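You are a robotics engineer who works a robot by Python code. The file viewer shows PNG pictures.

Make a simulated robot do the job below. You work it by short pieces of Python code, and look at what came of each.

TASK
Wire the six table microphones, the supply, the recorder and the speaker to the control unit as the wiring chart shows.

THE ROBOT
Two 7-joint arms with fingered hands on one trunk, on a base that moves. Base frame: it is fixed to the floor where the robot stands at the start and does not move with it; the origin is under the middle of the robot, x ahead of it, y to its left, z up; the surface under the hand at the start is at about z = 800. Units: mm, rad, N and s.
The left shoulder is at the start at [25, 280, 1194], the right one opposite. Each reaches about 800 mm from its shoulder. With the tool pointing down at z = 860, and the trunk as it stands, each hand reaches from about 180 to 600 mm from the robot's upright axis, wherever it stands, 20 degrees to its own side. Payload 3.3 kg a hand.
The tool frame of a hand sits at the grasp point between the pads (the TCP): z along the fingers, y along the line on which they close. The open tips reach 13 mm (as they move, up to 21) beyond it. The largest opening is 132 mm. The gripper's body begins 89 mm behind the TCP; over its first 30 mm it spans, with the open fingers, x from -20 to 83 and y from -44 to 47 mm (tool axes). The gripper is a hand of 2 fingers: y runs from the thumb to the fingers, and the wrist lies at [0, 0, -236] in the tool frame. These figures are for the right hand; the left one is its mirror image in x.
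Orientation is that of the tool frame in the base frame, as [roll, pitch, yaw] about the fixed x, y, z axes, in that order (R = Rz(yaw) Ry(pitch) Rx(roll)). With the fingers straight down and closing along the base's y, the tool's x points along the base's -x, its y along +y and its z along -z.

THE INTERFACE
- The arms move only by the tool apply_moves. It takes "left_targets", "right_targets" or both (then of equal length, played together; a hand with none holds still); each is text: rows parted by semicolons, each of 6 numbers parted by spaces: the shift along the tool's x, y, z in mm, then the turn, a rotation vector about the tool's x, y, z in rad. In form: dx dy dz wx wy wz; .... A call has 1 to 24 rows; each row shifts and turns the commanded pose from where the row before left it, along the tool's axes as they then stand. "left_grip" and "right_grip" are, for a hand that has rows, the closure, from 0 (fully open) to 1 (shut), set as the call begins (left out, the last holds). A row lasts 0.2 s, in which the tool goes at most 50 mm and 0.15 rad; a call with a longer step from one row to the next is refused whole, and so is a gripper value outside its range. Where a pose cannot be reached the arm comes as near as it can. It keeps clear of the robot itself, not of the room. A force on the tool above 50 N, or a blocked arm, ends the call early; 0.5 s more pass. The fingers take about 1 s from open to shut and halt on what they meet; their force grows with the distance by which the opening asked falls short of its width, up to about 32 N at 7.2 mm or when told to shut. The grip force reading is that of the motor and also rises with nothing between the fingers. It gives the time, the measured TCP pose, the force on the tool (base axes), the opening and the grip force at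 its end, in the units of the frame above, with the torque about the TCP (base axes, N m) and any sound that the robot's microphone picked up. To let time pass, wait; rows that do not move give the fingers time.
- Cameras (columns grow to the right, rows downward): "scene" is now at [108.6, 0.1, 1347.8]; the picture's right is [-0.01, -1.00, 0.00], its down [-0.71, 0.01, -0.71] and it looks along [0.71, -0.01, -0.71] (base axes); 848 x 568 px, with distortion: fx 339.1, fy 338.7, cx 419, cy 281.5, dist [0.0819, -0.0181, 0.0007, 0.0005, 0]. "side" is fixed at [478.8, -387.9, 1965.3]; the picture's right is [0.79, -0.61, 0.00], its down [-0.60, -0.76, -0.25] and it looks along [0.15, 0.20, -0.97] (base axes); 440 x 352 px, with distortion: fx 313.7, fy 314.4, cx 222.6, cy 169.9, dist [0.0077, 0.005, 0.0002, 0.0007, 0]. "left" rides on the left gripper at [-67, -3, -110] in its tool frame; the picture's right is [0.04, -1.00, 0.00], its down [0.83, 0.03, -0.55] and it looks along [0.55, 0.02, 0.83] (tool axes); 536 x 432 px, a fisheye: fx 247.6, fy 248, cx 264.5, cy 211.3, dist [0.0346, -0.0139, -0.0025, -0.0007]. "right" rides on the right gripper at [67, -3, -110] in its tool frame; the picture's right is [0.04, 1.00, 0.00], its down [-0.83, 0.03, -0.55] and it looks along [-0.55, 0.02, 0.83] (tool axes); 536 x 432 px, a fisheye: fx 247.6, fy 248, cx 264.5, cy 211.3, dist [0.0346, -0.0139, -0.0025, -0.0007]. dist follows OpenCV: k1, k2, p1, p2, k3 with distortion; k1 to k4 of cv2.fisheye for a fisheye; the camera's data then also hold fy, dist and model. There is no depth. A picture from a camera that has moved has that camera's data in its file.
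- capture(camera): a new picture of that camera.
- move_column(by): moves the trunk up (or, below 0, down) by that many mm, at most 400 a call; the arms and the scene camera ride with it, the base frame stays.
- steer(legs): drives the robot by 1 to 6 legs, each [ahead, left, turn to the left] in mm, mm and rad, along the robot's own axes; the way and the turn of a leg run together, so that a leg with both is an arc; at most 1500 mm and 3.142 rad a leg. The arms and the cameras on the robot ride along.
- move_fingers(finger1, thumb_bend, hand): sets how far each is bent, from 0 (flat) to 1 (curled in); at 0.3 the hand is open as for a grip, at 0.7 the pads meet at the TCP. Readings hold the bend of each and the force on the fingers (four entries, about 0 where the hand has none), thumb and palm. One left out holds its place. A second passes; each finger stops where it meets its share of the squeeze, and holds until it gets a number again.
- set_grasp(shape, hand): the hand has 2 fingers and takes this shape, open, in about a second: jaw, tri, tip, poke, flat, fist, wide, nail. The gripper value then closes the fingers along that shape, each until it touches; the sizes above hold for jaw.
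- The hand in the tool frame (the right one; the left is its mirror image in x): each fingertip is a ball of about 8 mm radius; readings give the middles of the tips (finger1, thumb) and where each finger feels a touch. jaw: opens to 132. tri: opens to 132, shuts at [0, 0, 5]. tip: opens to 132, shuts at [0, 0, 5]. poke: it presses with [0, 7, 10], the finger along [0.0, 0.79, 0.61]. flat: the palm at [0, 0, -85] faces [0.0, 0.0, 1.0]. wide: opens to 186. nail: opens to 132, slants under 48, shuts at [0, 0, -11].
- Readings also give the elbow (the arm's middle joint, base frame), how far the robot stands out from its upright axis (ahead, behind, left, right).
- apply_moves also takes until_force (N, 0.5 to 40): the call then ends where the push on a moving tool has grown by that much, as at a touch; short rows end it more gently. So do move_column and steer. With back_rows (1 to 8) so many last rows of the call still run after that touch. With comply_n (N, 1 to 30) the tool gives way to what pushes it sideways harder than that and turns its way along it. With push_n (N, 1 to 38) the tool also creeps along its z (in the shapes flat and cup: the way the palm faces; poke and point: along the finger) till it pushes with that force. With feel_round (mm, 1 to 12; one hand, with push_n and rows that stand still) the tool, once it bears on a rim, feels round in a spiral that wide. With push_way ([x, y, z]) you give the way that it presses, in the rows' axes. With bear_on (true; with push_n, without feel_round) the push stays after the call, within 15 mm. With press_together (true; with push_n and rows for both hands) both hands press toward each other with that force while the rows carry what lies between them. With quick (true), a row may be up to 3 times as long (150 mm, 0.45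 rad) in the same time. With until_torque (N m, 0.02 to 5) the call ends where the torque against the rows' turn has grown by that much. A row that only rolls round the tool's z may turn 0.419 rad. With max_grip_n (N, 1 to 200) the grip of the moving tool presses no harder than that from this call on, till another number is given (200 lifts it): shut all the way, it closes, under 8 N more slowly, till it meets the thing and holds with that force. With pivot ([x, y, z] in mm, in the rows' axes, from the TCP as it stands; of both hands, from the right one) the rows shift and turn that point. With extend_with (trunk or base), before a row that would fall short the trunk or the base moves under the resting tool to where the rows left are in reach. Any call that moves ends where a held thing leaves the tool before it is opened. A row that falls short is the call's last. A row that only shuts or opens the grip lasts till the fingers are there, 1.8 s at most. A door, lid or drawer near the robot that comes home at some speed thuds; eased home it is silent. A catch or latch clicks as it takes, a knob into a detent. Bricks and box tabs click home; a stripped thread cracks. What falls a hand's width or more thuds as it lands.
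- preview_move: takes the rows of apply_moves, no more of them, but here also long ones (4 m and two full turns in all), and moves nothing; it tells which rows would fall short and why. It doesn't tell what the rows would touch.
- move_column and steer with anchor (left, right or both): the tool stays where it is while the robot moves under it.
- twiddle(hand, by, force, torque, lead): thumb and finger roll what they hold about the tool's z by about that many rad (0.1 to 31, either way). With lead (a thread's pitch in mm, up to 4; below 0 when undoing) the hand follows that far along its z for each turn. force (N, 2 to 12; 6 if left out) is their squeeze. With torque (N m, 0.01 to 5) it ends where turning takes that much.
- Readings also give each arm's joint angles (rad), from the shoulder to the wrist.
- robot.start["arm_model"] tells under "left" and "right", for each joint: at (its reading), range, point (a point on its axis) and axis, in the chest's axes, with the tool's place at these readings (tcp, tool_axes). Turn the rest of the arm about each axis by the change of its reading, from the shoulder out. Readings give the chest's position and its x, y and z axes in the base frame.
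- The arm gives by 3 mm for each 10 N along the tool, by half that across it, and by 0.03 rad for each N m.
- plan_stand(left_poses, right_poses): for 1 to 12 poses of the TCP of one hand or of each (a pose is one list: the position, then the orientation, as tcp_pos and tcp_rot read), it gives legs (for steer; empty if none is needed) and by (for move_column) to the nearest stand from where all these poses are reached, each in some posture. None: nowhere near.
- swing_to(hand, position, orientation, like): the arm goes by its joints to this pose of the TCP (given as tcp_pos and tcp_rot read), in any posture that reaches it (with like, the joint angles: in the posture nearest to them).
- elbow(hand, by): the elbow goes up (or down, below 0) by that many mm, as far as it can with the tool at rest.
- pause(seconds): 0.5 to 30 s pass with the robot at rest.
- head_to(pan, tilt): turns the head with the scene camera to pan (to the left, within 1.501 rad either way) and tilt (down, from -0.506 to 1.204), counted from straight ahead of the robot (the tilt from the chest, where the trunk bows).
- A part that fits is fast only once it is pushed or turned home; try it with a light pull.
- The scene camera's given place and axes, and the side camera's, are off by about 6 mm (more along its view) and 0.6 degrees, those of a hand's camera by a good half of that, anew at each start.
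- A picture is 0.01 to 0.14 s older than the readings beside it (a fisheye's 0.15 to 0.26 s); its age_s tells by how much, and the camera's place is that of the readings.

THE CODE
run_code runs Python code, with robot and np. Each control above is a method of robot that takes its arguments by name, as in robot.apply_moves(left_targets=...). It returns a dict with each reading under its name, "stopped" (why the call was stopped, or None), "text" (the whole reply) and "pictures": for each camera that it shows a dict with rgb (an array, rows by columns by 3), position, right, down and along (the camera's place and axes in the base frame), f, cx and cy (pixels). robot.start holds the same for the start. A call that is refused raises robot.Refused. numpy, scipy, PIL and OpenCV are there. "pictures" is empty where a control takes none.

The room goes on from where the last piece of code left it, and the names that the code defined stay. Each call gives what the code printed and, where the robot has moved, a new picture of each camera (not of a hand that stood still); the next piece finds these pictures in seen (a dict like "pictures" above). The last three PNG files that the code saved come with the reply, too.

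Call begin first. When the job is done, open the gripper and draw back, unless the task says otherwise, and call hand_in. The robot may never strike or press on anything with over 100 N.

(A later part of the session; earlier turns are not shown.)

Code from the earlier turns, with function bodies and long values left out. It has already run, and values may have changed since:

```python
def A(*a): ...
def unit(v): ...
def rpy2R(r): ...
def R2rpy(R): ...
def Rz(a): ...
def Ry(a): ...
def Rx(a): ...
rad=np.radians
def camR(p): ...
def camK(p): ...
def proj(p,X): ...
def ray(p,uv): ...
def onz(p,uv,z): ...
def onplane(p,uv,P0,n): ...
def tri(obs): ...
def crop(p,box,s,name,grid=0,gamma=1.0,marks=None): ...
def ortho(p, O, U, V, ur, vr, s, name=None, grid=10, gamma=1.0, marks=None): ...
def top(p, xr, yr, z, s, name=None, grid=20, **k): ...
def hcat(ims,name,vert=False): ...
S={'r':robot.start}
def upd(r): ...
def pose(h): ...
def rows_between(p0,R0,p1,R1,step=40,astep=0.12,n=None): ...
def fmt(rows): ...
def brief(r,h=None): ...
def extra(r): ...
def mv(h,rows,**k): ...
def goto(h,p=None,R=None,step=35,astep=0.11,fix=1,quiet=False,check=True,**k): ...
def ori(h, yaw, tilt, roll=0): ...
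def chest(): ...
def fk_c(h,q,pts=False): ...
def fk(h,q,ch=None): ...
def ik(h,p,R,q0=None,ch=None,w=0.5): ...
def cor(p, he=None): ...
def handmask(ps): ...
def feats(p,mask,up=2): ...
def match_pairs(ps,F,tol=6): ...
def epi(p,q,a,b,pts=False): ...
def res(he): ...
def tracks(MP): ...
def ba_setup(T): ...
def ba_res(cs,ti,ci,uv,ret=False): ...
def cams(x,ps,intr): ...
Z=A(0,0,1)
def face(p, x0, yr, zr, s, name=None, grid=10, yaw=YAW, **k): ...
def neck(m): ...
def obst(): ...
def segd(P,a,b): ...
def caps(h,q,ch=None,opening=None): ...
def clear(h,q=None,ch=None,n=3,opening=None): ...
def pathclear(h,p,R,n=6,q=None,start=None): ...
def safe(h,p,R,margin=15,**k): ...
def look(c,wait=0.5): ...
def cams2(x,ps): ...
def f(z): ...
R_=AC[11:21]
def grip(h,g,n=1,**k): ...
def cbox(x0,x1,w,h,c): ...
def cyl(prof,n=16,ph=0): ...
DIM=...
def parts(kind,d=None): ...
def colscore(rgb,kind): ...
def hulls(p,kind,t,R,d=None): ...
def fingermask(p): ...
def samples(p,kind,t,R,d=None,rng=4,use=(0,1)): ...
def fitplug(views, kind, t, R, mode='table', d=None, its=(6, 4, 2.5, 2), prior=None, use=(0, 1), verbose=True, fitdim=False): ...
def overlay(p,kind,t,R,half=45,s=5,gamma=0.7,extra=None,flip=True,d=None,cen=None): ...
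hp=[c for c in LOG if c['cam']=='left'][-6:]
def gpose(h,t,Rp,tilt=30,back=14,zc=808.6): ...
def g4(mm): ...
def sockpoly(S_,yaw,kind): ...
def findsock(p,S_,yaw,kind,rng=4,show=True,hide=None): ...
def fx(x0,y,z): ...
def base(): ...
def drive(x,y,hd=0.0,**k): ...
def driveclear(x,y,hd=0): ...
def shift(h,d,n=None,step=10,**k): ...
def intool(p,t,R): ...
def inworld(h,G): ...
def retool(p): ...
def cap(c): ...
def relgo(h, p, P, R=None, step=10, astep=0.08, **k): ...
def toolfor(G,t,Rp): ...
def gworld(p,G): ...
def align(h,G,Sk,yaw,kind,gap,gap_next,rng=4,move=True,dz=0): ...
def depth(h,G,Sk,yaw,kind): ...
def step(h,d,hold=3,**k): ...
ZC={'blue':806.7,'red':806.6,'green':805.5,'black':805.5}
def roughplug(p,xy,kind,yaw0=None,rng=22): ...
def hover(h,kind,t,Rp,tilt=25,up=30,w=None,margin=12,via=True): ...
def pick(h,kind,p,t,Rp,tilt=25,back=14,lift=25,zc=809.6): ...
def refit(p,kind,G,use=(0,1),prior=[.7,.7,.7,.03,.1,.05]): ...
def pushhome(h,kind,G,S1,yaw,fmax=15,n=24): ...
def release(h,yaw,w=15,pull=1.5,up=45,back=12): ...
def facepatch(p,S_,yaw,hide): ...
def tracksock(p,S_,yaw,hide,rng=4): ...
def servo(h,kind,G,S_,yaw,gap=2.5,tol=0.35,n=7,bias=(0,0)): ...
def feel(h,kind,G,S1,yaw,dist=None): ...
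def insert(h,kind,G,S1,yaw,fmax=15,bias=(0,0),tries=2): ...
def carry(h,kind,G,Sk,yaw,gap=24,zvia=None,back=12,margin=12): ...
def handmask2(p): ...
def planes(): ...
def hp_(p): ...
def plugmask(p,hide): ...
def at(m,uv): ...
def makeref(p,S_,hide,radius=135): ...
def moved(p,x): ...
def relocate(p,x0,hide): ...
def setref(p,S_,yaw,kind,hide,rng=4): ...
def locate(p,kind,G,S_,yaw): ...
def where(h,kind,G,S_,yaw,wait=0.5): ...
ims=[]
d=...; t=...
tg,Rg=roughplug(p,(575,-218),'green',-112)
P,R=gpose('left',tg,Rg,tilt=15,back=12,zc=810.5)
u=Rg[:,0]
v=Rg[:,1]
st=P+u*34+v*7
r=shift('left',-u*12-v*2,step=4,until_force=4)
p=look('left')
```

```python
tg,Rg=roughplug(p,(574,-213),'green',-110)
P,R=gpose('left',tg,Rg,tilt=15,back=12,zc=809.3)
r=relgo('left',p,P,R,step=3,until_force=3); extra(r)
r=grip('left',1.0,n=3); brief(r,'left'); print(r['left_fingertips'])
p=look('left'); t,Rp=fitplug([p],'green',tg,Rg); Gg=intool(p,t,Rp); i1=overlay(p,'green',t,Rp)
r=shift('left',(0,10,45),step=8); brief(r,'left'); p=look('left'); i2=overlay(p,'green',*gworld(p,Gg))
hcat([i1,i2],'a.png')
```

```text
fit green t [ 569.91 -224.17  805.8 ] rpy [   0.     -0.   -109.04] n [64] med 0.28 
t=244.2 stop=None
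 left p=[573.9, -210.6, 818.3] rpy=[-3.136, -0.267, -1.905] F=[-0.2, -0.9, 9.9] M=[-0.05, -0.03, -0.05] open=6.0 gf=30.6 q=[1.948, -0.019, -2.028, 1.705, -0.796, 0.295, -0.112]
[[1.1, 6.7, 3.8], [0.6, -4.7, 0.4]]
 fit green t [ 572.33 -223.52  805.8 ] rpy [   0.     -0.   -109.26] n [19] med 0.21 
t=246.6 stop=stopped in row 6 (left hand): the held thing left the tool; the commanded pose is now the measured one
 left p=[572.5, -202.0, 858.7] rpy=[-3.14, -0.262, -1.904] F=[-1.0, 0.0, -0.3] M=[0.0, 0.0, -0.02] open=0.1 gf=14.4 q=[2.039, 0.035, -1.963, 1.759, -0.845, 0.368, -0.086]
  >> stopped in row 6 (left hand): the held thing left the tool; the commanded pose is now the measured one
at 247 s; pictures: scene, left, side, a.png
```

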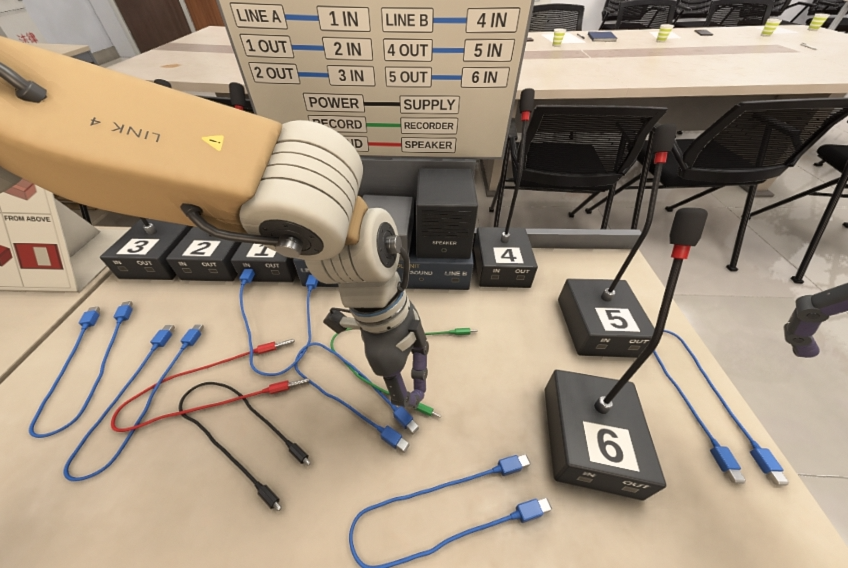

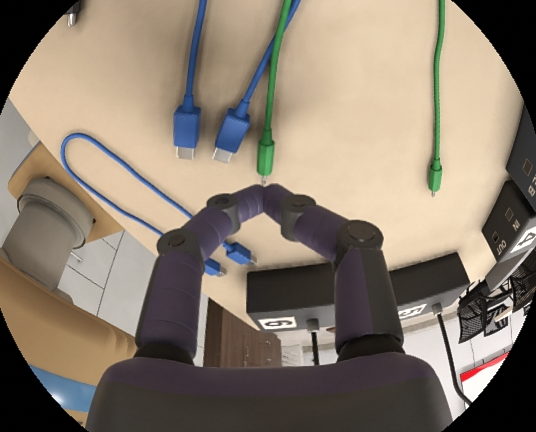

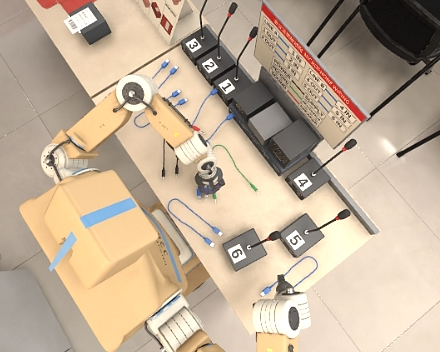

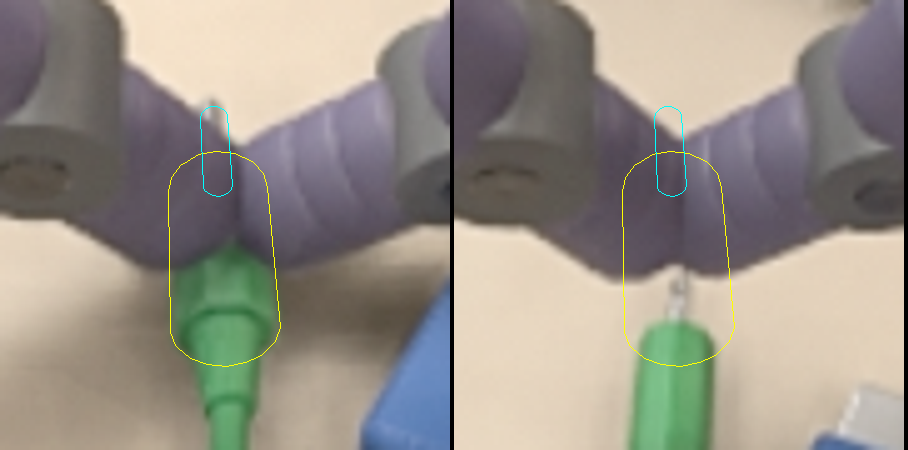

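```python
ims=[]
for c in (hp[4],hp[5]):
    c=cor(retool(c)); ims.append(ortho(c,c['tcp'],c['R'][:,1],c['R'][:,2],(-80,80),(-80,20),5,gamma=0.55))
hcat(ims,'a.png')
p=look('left'); top(p,(500,630),(-290,-140),808,5,'b.png',grid=10)
```

```text
at 248 s; pictures: scene, side, a.png, b.png
```

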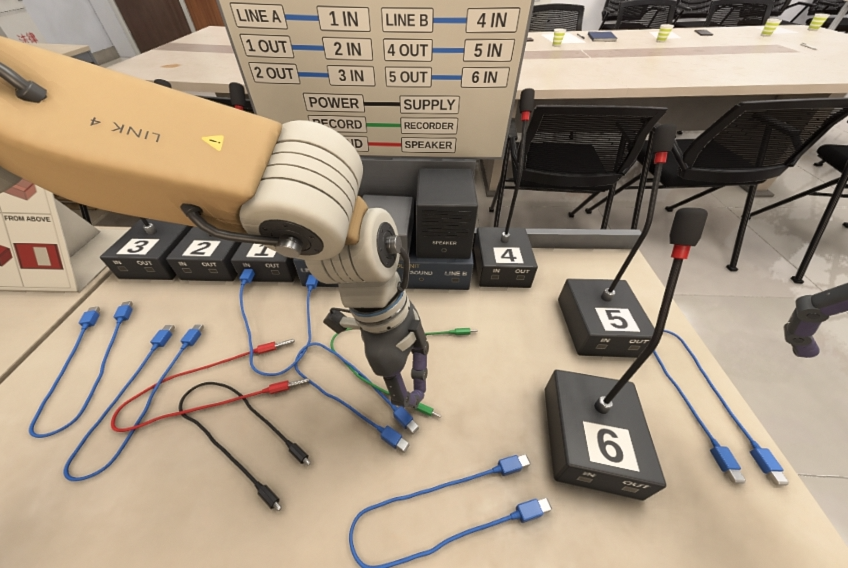

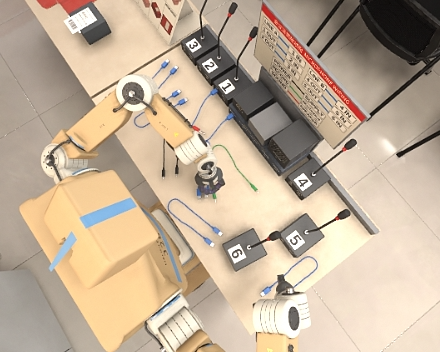

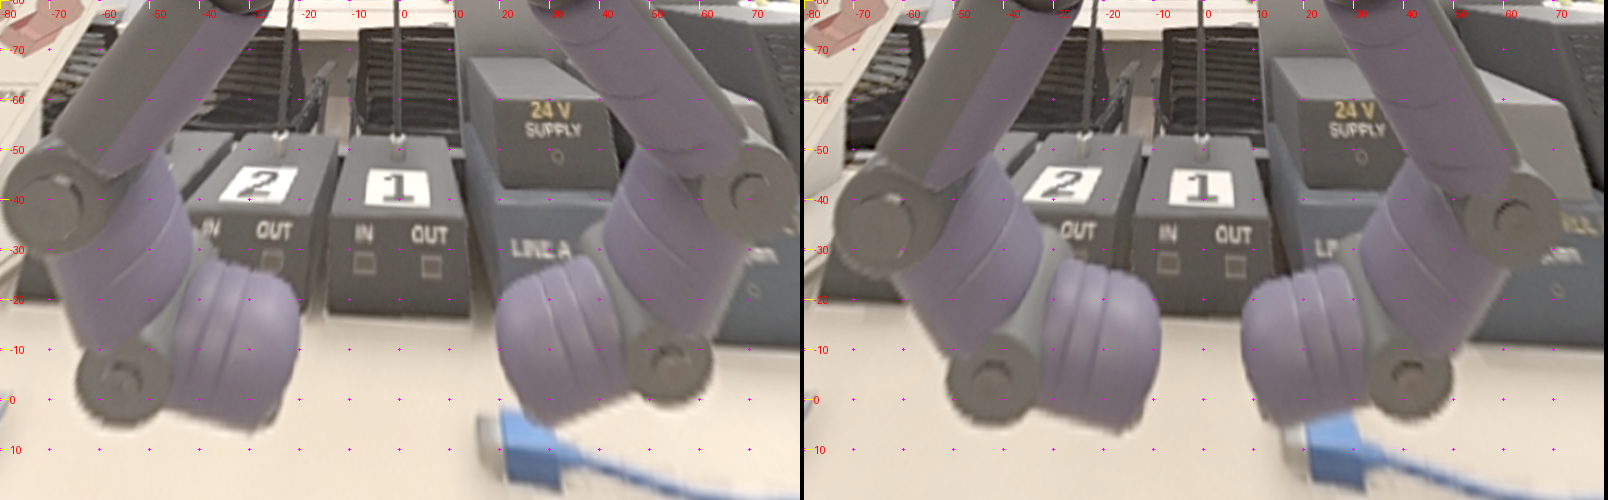

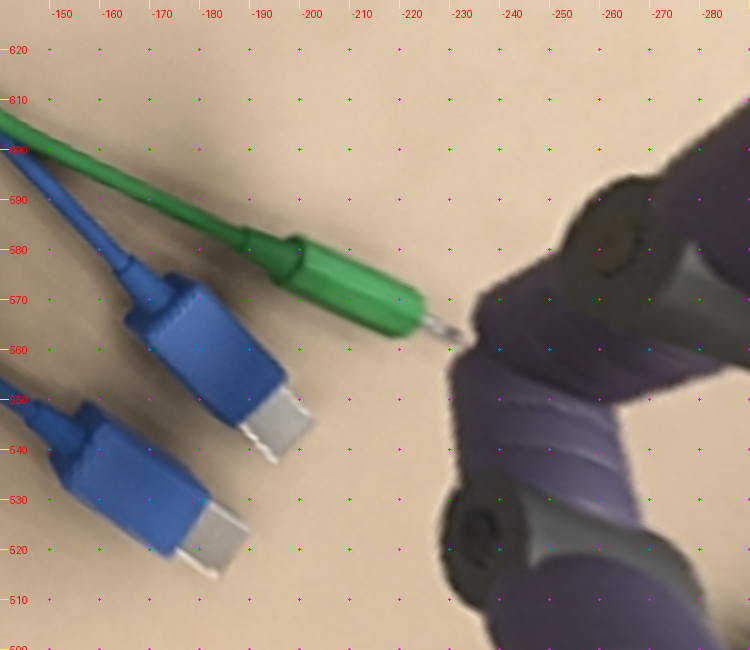

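```python
tg,Rg=roughplug(p,(572,-210),'green',-112)
P,R=gpose('left',tg,Rg,tilt=10,back=8,zc=809.3); u=Rg[:,0]
r=grip('left',g4(19),n=2); p=look('left')
r=relgo('left',p,P+Z*12,R,step=8); p=look('left'); tg,Rg=fitplug([p],'green',tg,Rg)
P,R=gpose('left',tg,Rg,tilt=10,back=9,zc=807)
r=relgo('left',p,P,R,step=2,until_force=3); brief(r,'left'); p=look('left'); print(p['tcp']+5*p['R'][:,2]); i0=overlay(p,'green',tg,Rg)
r=grip('left',1.0,n=8,max_grip_n=5,push_n=3); brief(r,'left'); print(r['left_fingertips'])
p=look('left'); t,Rp=fitplug([p],'green',tg,Rg); Gg=intool(p,t,Rp); i1=overlay(p,'green',t,Rp)
r=shift('left',(0,0,16),step=8); brief(r,'left'); p=look('left'); i2=overlay(p,'green',*gworld(p,Gg))
hcat([i0,i1,i2],'a.png')
```

```text
fit green t [ 566.79 -221.89  805.8 ] rpy [  -0.     -0.   -114.82] n [48] med 0.07 
 fit green t [ 568.47 -222.74  805.8 ] rpy [  -0.     -0.   -114.57] n [65] med 0.09 
t=253.4 stop=stopped in row 8 (left hand): the force on the tool changed by as much as was asked; the commanded pose now lies on the row's line, as far along as the tool got
 left p=[573.3, -215.5, 815.2] rpy=[-3.139, -0.174, -2.002] F=[-0.3, 0.4, 1.1] M=[0.0, 0.0, 0.0] open=19.4 gf=0.0 q=[1.974, -0.124, -2.039, 1.641, -0.857, 0.342, -0.175]
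  >> stopped in row 8 (left hand): the force on the tool changed by as much as was asked; the commanded pose now lies on the row's line, as far along as the tool got
[ 570.85 -214.07  810.13]
t=256.4 stop=None
 left p=[573.3, -215.7, 815.7] rpy=[-3.138, -0.174, -2.001] F=[0.1, -0.1, 3.9] M=[0.01, -0.03, -0.02] open=5.5 gf=5.9 q=[1.974, -0.122, -2.037, 1.642, -0.857, 0.34, -0.175]
[[0.5, 12.4, 5.2], [-0.1, -11.0, 5.4]]
 fit green t [ 566.99 -221.48  805.8 ] rpy [  -0.     -0.   -115.49] n [38] med 0.17 
t=257.7 stop=None
 left p=[569.2, -213.5, 830.7] rpy=[-3.14, -0.173, -2.001] F=[1.1, 0.6, -0.5] M=[-0.03, -0.03, 0.0] open=5.3 gf=4.5 q=[2.009, -0.11, -2.009, 1.66, -0.876, 0.368, -0.164]
at 258 s; pictures: scene, left, side, a.png
```

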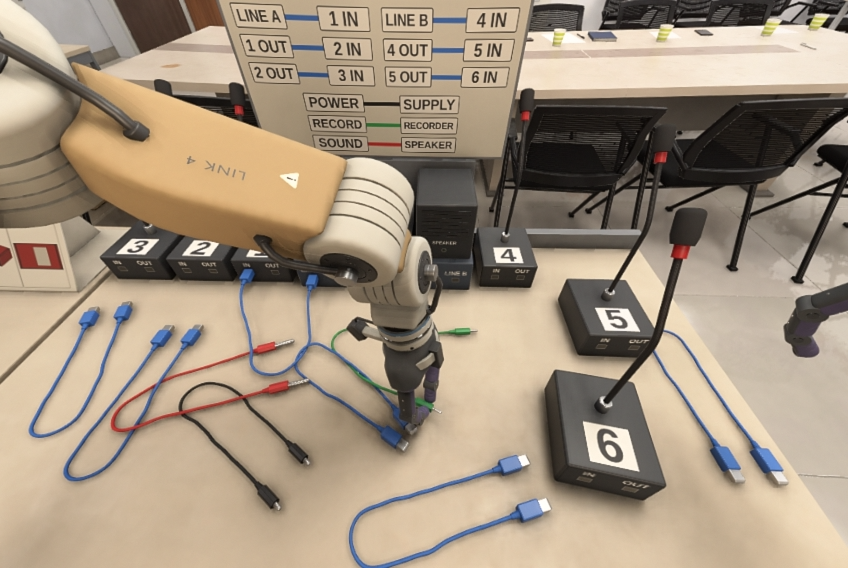

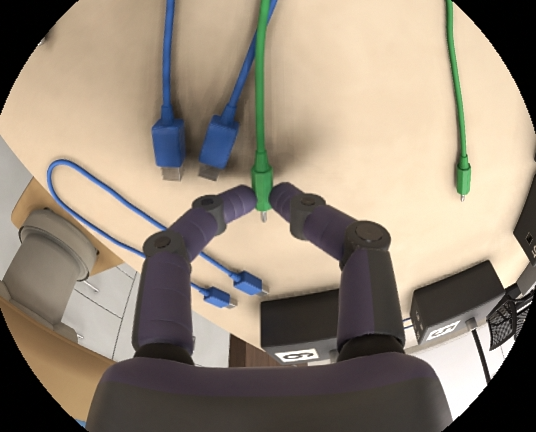

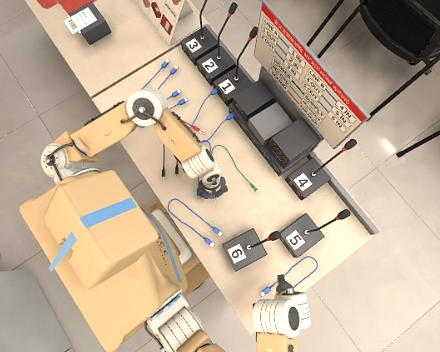

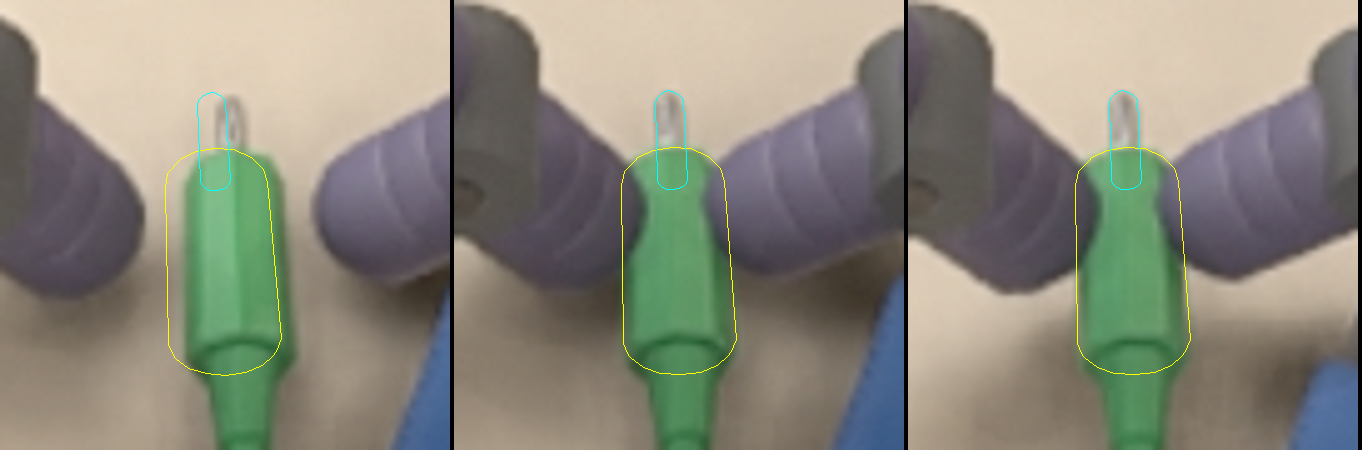

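```python
r=shift('left',(0,8,30),step=8); extra(r)
P,R=toolfor(Gg,A(512,-112,852),Rz(rad(-160)))
r=goto('left',P,R,step=12,astep=0.08,fix=0); 
r=shift('left',(0,0,-42),step=6,until_force=3); p=look('left'); print(gworld(p,Gg)[0]); ims=[overlay(p,'green',*gworld(p,Gg),40,4)]
for F_ in (9,13,17,22):
    r=grip('left',1.0,n=4,max_grip_n=F_); print(F_,r['left_opening'],r['left_gripper_force'],r['left_fingertips'],r['left_contact_force'],r['stopped'])
    p=look('left'); ims.append(overlay(p,'green',*gworld(p,Gg),40,4))
    if r['stopped']: break
hcat(ims,'a.png')
```

```text
t=262.2 stop=None
 left p=[520.3, -109.4, 859.9] rpy=[-3.136, -0.18, -2.778] F=[-0.3, 0.0, 0.0] M=[0.02, 0.0, 0.01] open=5.2 gf=5.1 q=[2.194, 0.136, -2.084, 2.051, -0.817, 0.45, -0.86]
[ 512.47 -112.48  810.07]
9 5.1 4.9 [[0.3, 8.0, 3.6], [-0.4, -6.2, 1.6]] [-1.2, 0.1, 2.7] None
13 4.8 4.6 [[0.3, 8.0, 3.6], [-0.6, -6.1, 2.9]] [-0.3, -0.4, 3.0] None
17 4.8 5.3 [[0.3, 8.0, 3.6], [-0.6, -6.1, 2.9]] [-0.4, -0.2, 4.3] None
22 4.8 5.2 [[0.3, 8.0, 3.6], [-0.6, -6.1, 2.9]] [-0.9, 0.5, 2.8] None
at 271 s; pictures: scene, left, side, a.png
```

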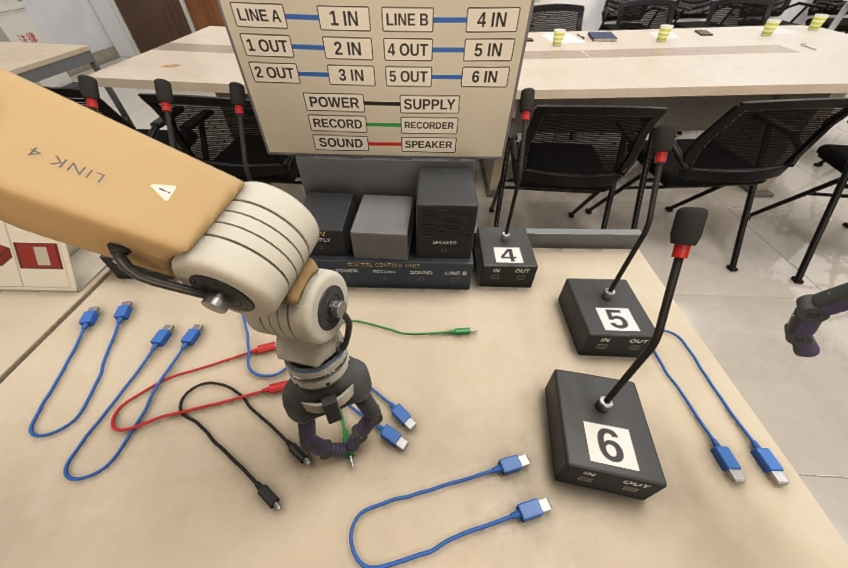

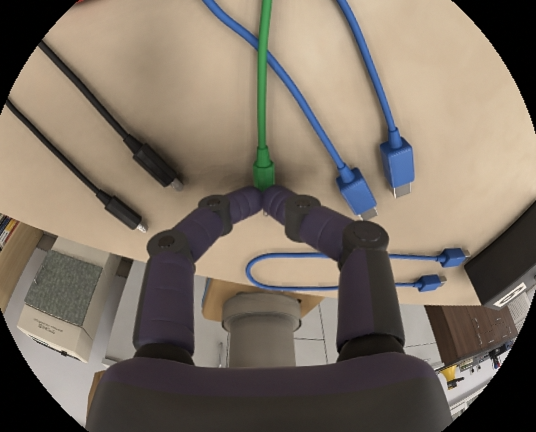

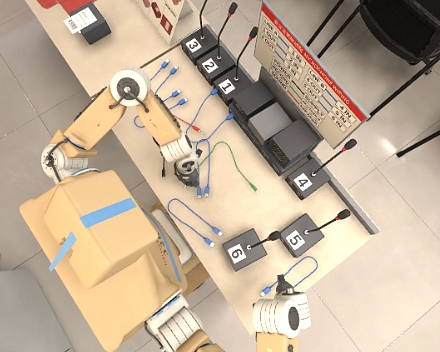

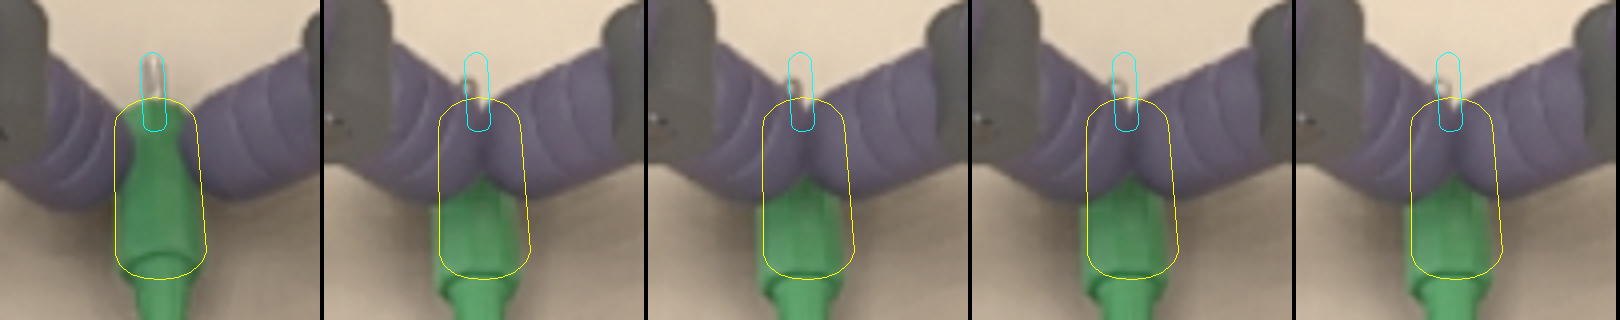

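```python
r=grip('left',g4(24),n=2,max_grip_n=200)
r=shift('left',(0,0,45),step=10)
r=goto('left',(560,-185,865),ori('left',-140,12),fix=0,quiet=True)
p=look('left'); top(p,(490,640),(-240,-70),808,5,'a.png',grid=10)
tb,Rb=roughplug(p,(558,-183),'blue',-140,rng=10); tn,Rn=roughplug(p,(533,-168),'blue',-125,rng=10)
```

```text
fit blue t [ 555.49 -186.01  806.7 ] rpy [   0.      0.   -135.77] n [82] med 0.12 
 fit blue t [ 529.38 -174.42  806.7 ] rpy [  -0.      0.   -124.36] n [75] med 0.10
at 276 s; pictures: scene, left, side, a.png
```

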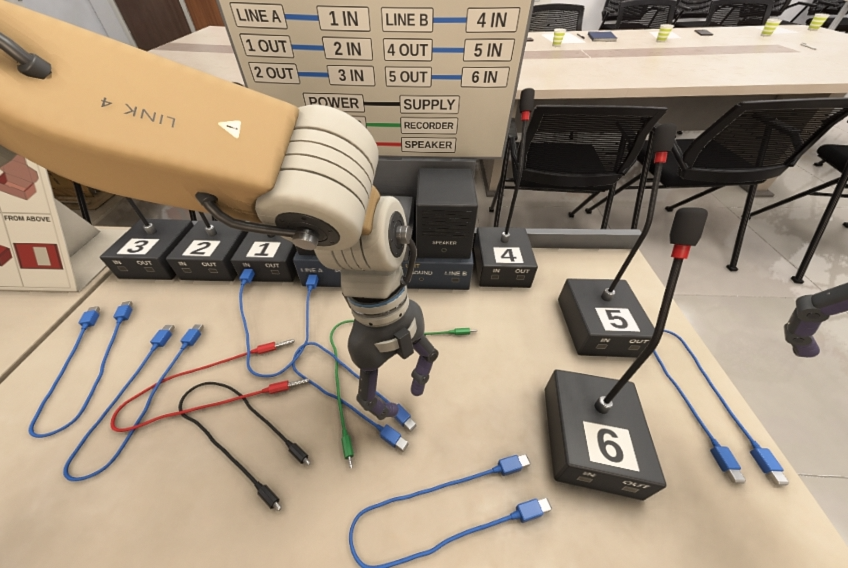

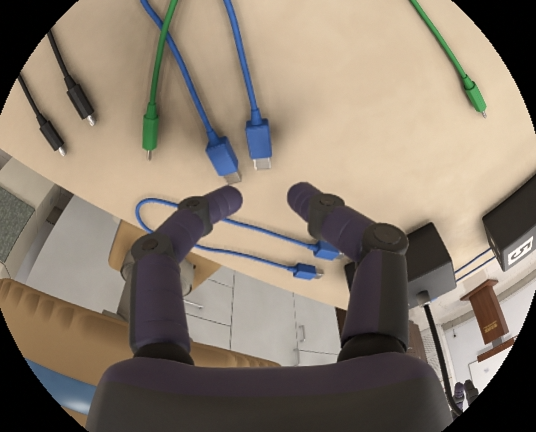

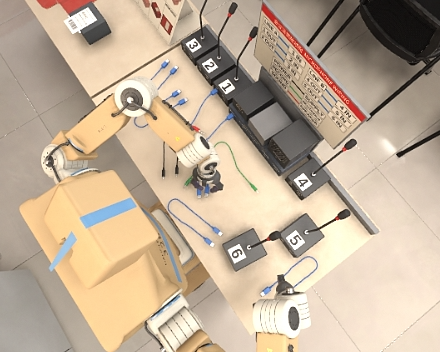

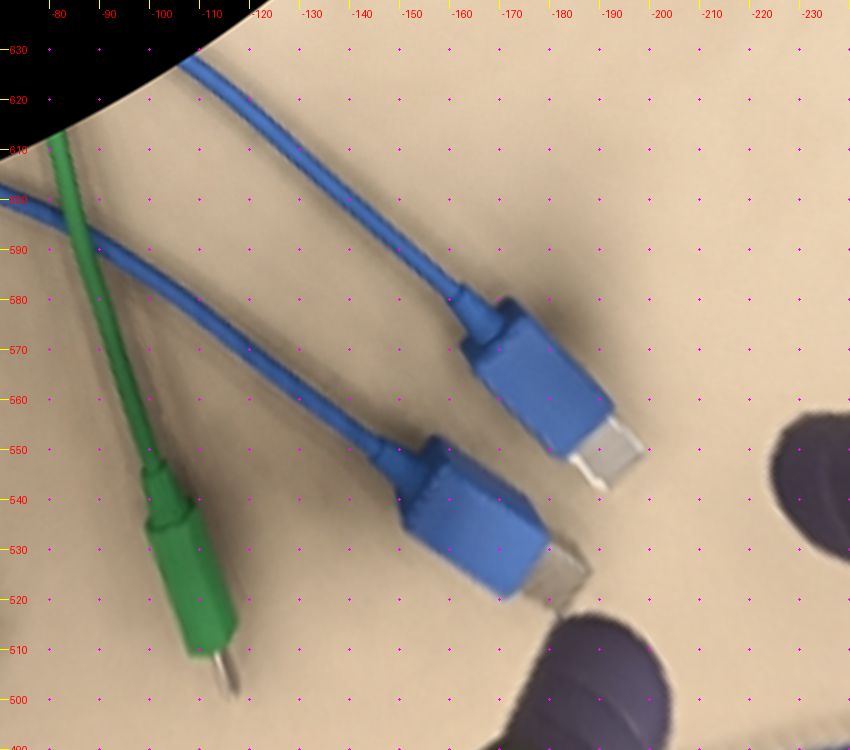

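```python
P,R=gpose('left',tb,Rb,tilt=25,back=14,zc=811); u=Rb[:,0]; v=Rb[:,1]
r=grip('left',g4(28),n=2); p=look('left')
st=P-u*27+v*4
r=relgo('left',p,st+Z*14,R,step=10); p=look('left')
r=relgo('left',p,st,R,step=3,until_force=3); extra(r)
r=shift('left',-v*7,step=4,until_force=4); extra(r)
r=shift('left',u*27,step=4,until_force=4); extra(r)
p=look('left'); tb,Rb=roughplug(p,(562,-180),'blue',-136,rng=10)
P,R=gpose('left',tb,Rb,tilt=25,back=14,zc=807)
r=relgo('left',p,P+Z*4,R,step=3,until_force=3); extra(r)
r=shift('left',-Z*5,step=1.5,until_force=2.5); extra(r)
p=look('left'); tb,Rb=fitplug([p],'blue',tb,Rb); print(p['R'].T@(tb-14*Rb[:,0]-p['tcp']),p['tcp']+5*p['R'][:,2]); i0=overlay(p,'blue',tb,Rb,40,4)
r=grip('left',1.0,n=3); brief(r,'left')
p=look('left'); t,Rp=fitplug([p],'blue',tb,Rb,prior=[30,30,0.7,.05,.0001,.5],its=(4,2.5,2)); G=intool(p,t,Rp); i1=overlay(p,'blue',t,Rp,40,4)
r=shift('left',Z*40,step=8); brief(r,'left'); p=look('left'); i2=overlay(p,'blue',*gworld(p,G),40,4); print(G[0])
hcat([i0,i1,i2],'a.png')
```

```text
fit blue t [ 555.45 -186.43  806.7 ] rpy [  -0.      0.   -135.34] n [89] med 0.18 
  >> stopped in row 3 (left hand): the force on the tool changed by as much as was asked; the commanded pose now lies on the row's line, as far along as the tool got
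 fit blue t [ 552.89 -188.94  806.7 ] rpy [  -0.      0.   -135.26] n [89] med 0.27 
[-0.67 -0.41 10.49] [ 563.79 -177.6   811.95]
t=287.9 stop=None
 left p=[565.3, -177.1, 814.5] rpy=[3.135, -0.439, -2.359] F=[0.3, 0.3, -0.6] M=[-0.07, 0.01, -0.03] open=13.9 gf=13.8 q=[1.89, 0.108, -2.084, 1.625, -0.742, 0.555, -0.719]
 fit blue t [ 554.84 -187.87  807.66] rpy [   0.1     0.   -135.02] n [59] med 0.26 
t=289.9 stop=None
 left p=[564.5, -175.0, 855.4] rpy=[3.135, -0.439, -2.359] F=[-0.1, -0.4, -0.1] M=[0.02, 0.01, -0.02] open=13.9 gf=14.5 q=[1.976, 0.138, -2.028, 1.663, -0.784, 0.62, -0.684]
[10.77 -1.03 14.5 ]
at 291 s; pictures: scene, left, side, a.png
```

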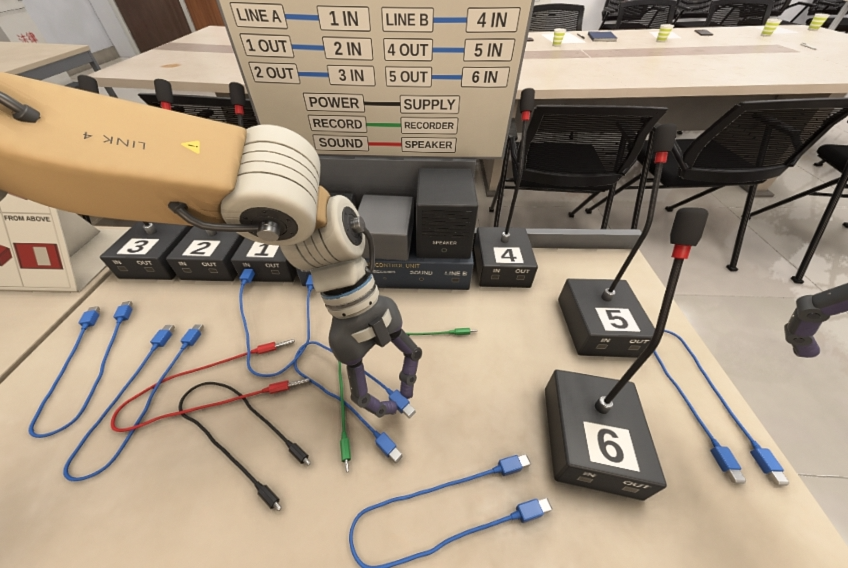

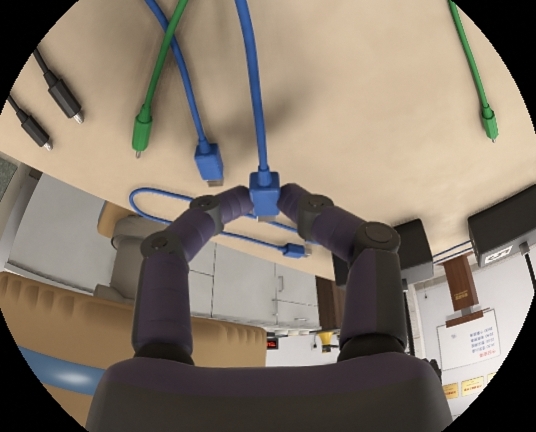

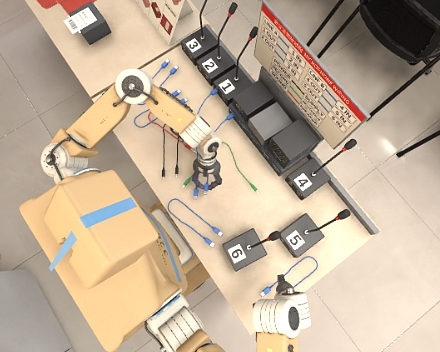

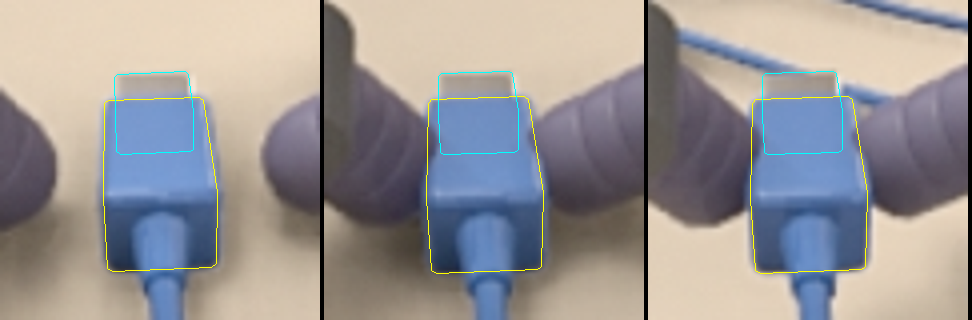

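```python
r=safe('left',(620,-100,990),ori('left',-100,25),step=15,astep=0.06,fix=0,until_force=3.5)
r=safe('left',(650,-50,1090),ori('left',-80,30),step=15,astep=0.06,fix=0,until_force=3.5)
s_=look('scene'); crop(s_,(200,220,520,480),4,'a.png')
```

```text
t=297.6 stop=None
 left p=[620.6, -99.1, 990.4] rpy=[3.138, -0.439, -1.742] F=[-0.7, 0.5, 0.2] M=[0.0, -0.01, -0.03] open=13.9 gf=14.4 q=[2.236, 0.496, -1.88, 1.784, -0.963, 0.681, -0.225]
t=303.0 stop=None
 left p=[648.3, -49.4, 1089.3] rpy=[-3.136, -0.528, -1.4] F=[-0.2, 0.1, -0.4] M=[-0.01, -0.03, 0.04] open=13.9 gf=14.6 q=[2.407, 0.648, -1.815, 1.689, -1.117, 0.777, -0.063]
at 304 s; pictures: scene, left, side, a.png
```

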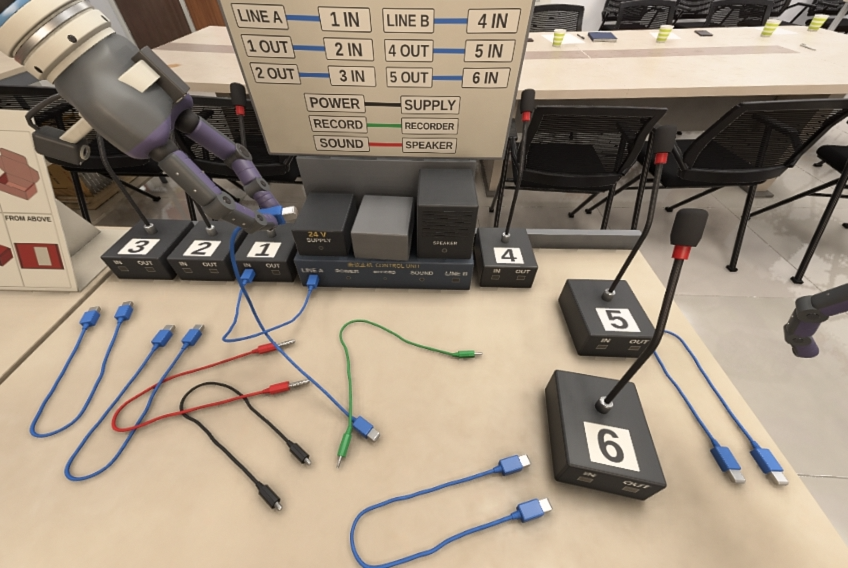

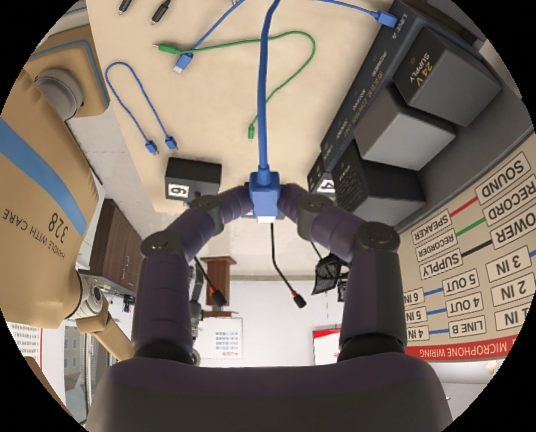

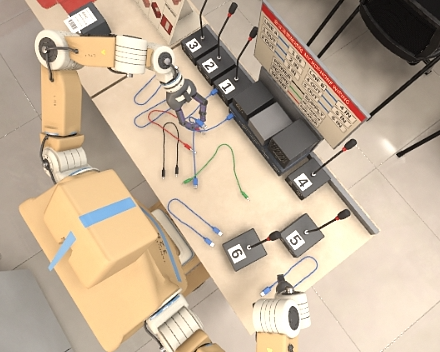

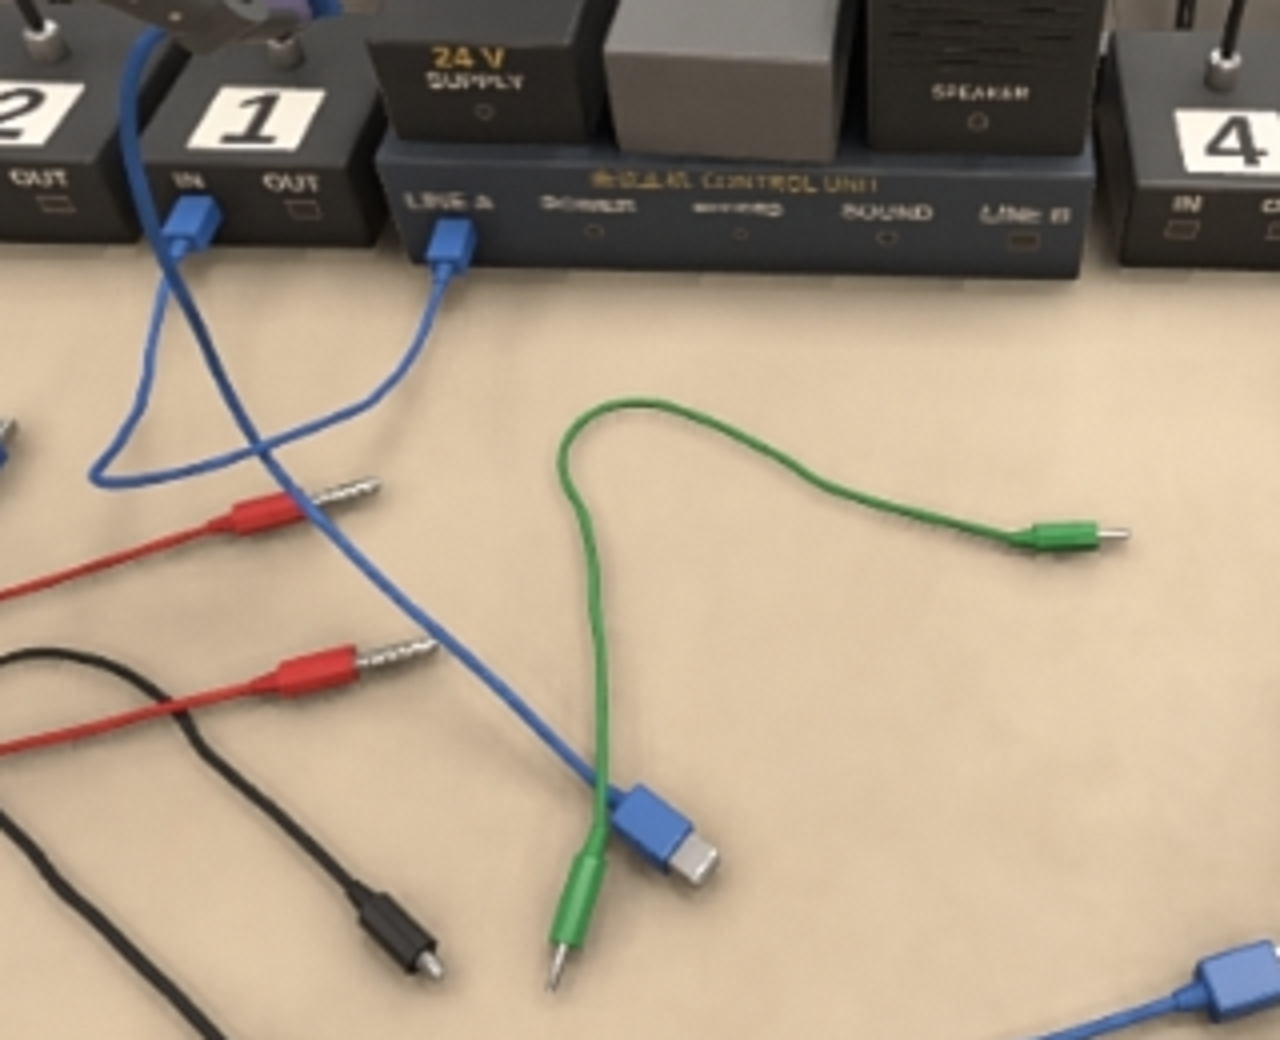

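```python
ims=[]
for by in (70,70):
    r=upd(robot.move_column(by=by,until_force=3.5)); brief(r,'left')
    s_=look('scene'); u=proj(s_,A(650,0,850))[0]; ims.append(crop(s_,(u[0]-110,u[1]-140,u[0]+130,u[1]+130),3,None))
    if r['stopped']: break
hcat(ims,'a.png')
```

```text
t=308.7 stop=None
 left p=[650.0, -49.1, 1159.7] rpy=[-3.136, -0.528, -1.402] F=[0.3, 0.5, 0.0] M=[-0.01, -0.01, 0.02] open=13.9 gf=14.2 q=[2.168, 0.613, -1.454, 1.571, -1.457, 0.648, -0.211]
t=314.7 stop=None
 left p=[649.8, -48.3, 1229.4] rpy=[-3.136, -0.528, -1.402] F=[-0.2, -0.1, -1.1] M=[0.01, -0.01, 0.02] open=13.9 gf=14.3 q=[2.154, 0.604, -1.459, 1.548, -1.463, 0.648, -0.227]
at 316 s; pictures: scene, right, left, side, a.png
```

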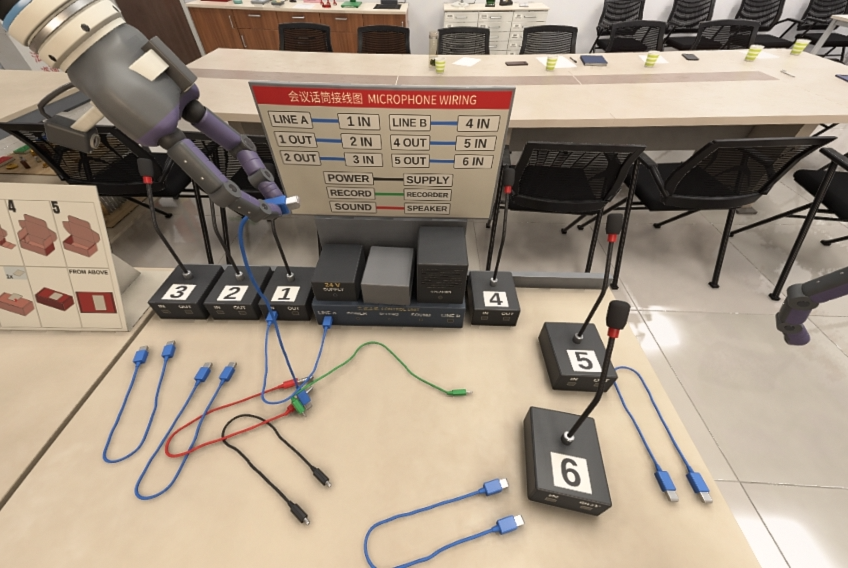

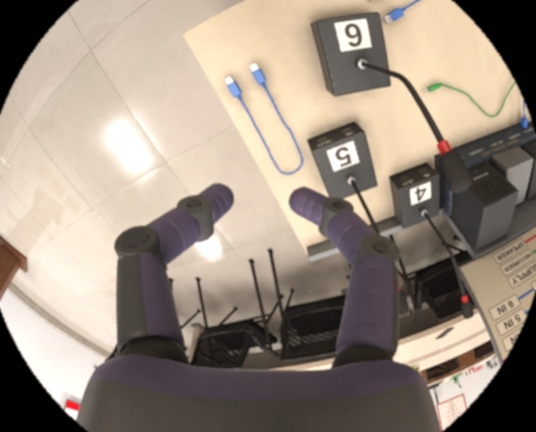

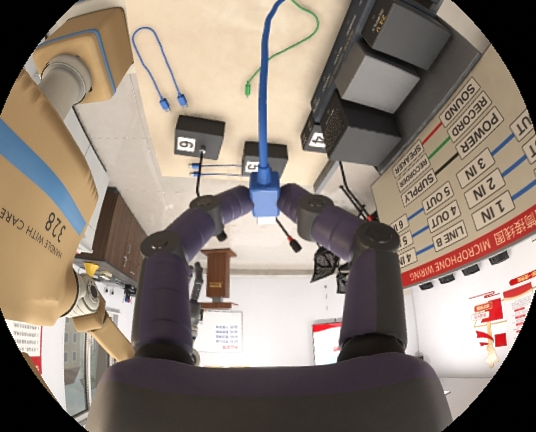

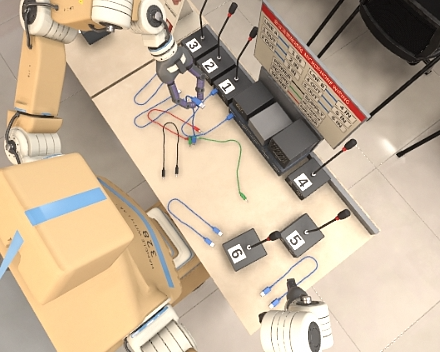

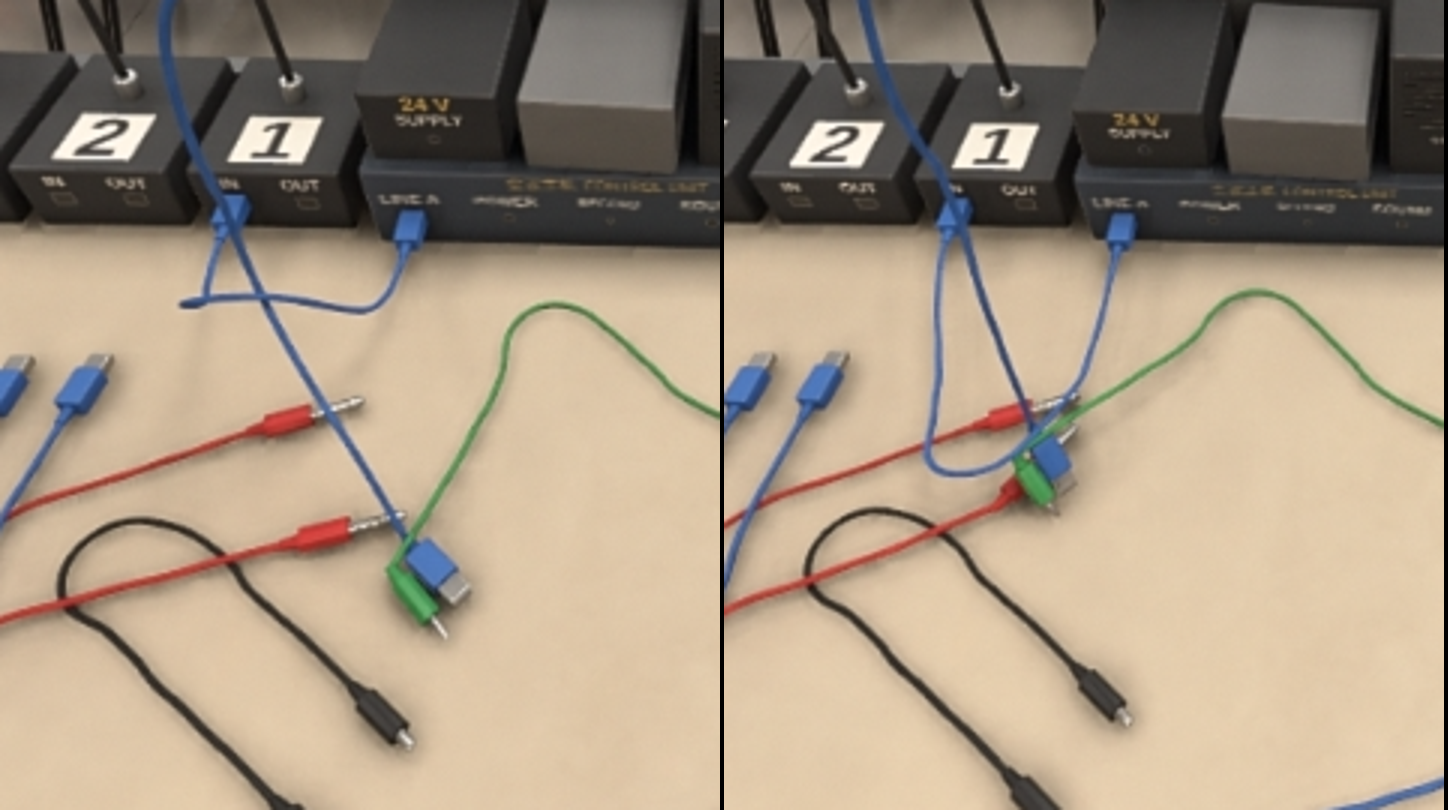

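```python
ims=[]
for by in (25,25,25):
    r=upd(robot.move_column(by=by,until_force=3.5)); brief(r,'left')
    s_=look('scene'); u=proj(s_,A(650,0,850))[0]; ims.append(crop(s_,(u[0]-60,u[1]-90,u[0]+70,u[1]+70),4,None))
    if r['stopped']: break
hcat(ims,'a.png')
```

```text
t=321.1 stop=None
 left p=[649.9, -48.9, 1254.2] rpy=[-3.136, -0.528, -1.4] F=[0.2, -0.1, -0.7] M=[0.02, 0.02, -0.01] open=13.1 gf=14.2 q=[2.147, 0.602, -1.459, 1.545, -1.464, 0.646, -0.23]
t=324.0 stop=None
 left p=[650.1, -48.4, 1279.0] rpy=[-3.136, -0.527, -1.4] F=[0.1, 0.2, -0.8] M=[0.0, 0.01, 0.0] open=13.0 gf=14.2 q=[2.149, 0.6, -1.461, 1.539, -1.468, 0.649, -0.234]
t=327.5 stop=None
 left p=[649.7, -50.4, 1304.2] rpy=[-3.136, -0.527, -1.402] F=[0.1, 0.0, 0.7] M=[-0.04, 0.0, -0.02] open=13.0 gf=14.5 q=[2.138, 0.604, -1.463, 1.55, -1.457, 0.642, -0.229]
at 329 s; pictures: scene, right, left, side, a.png
```

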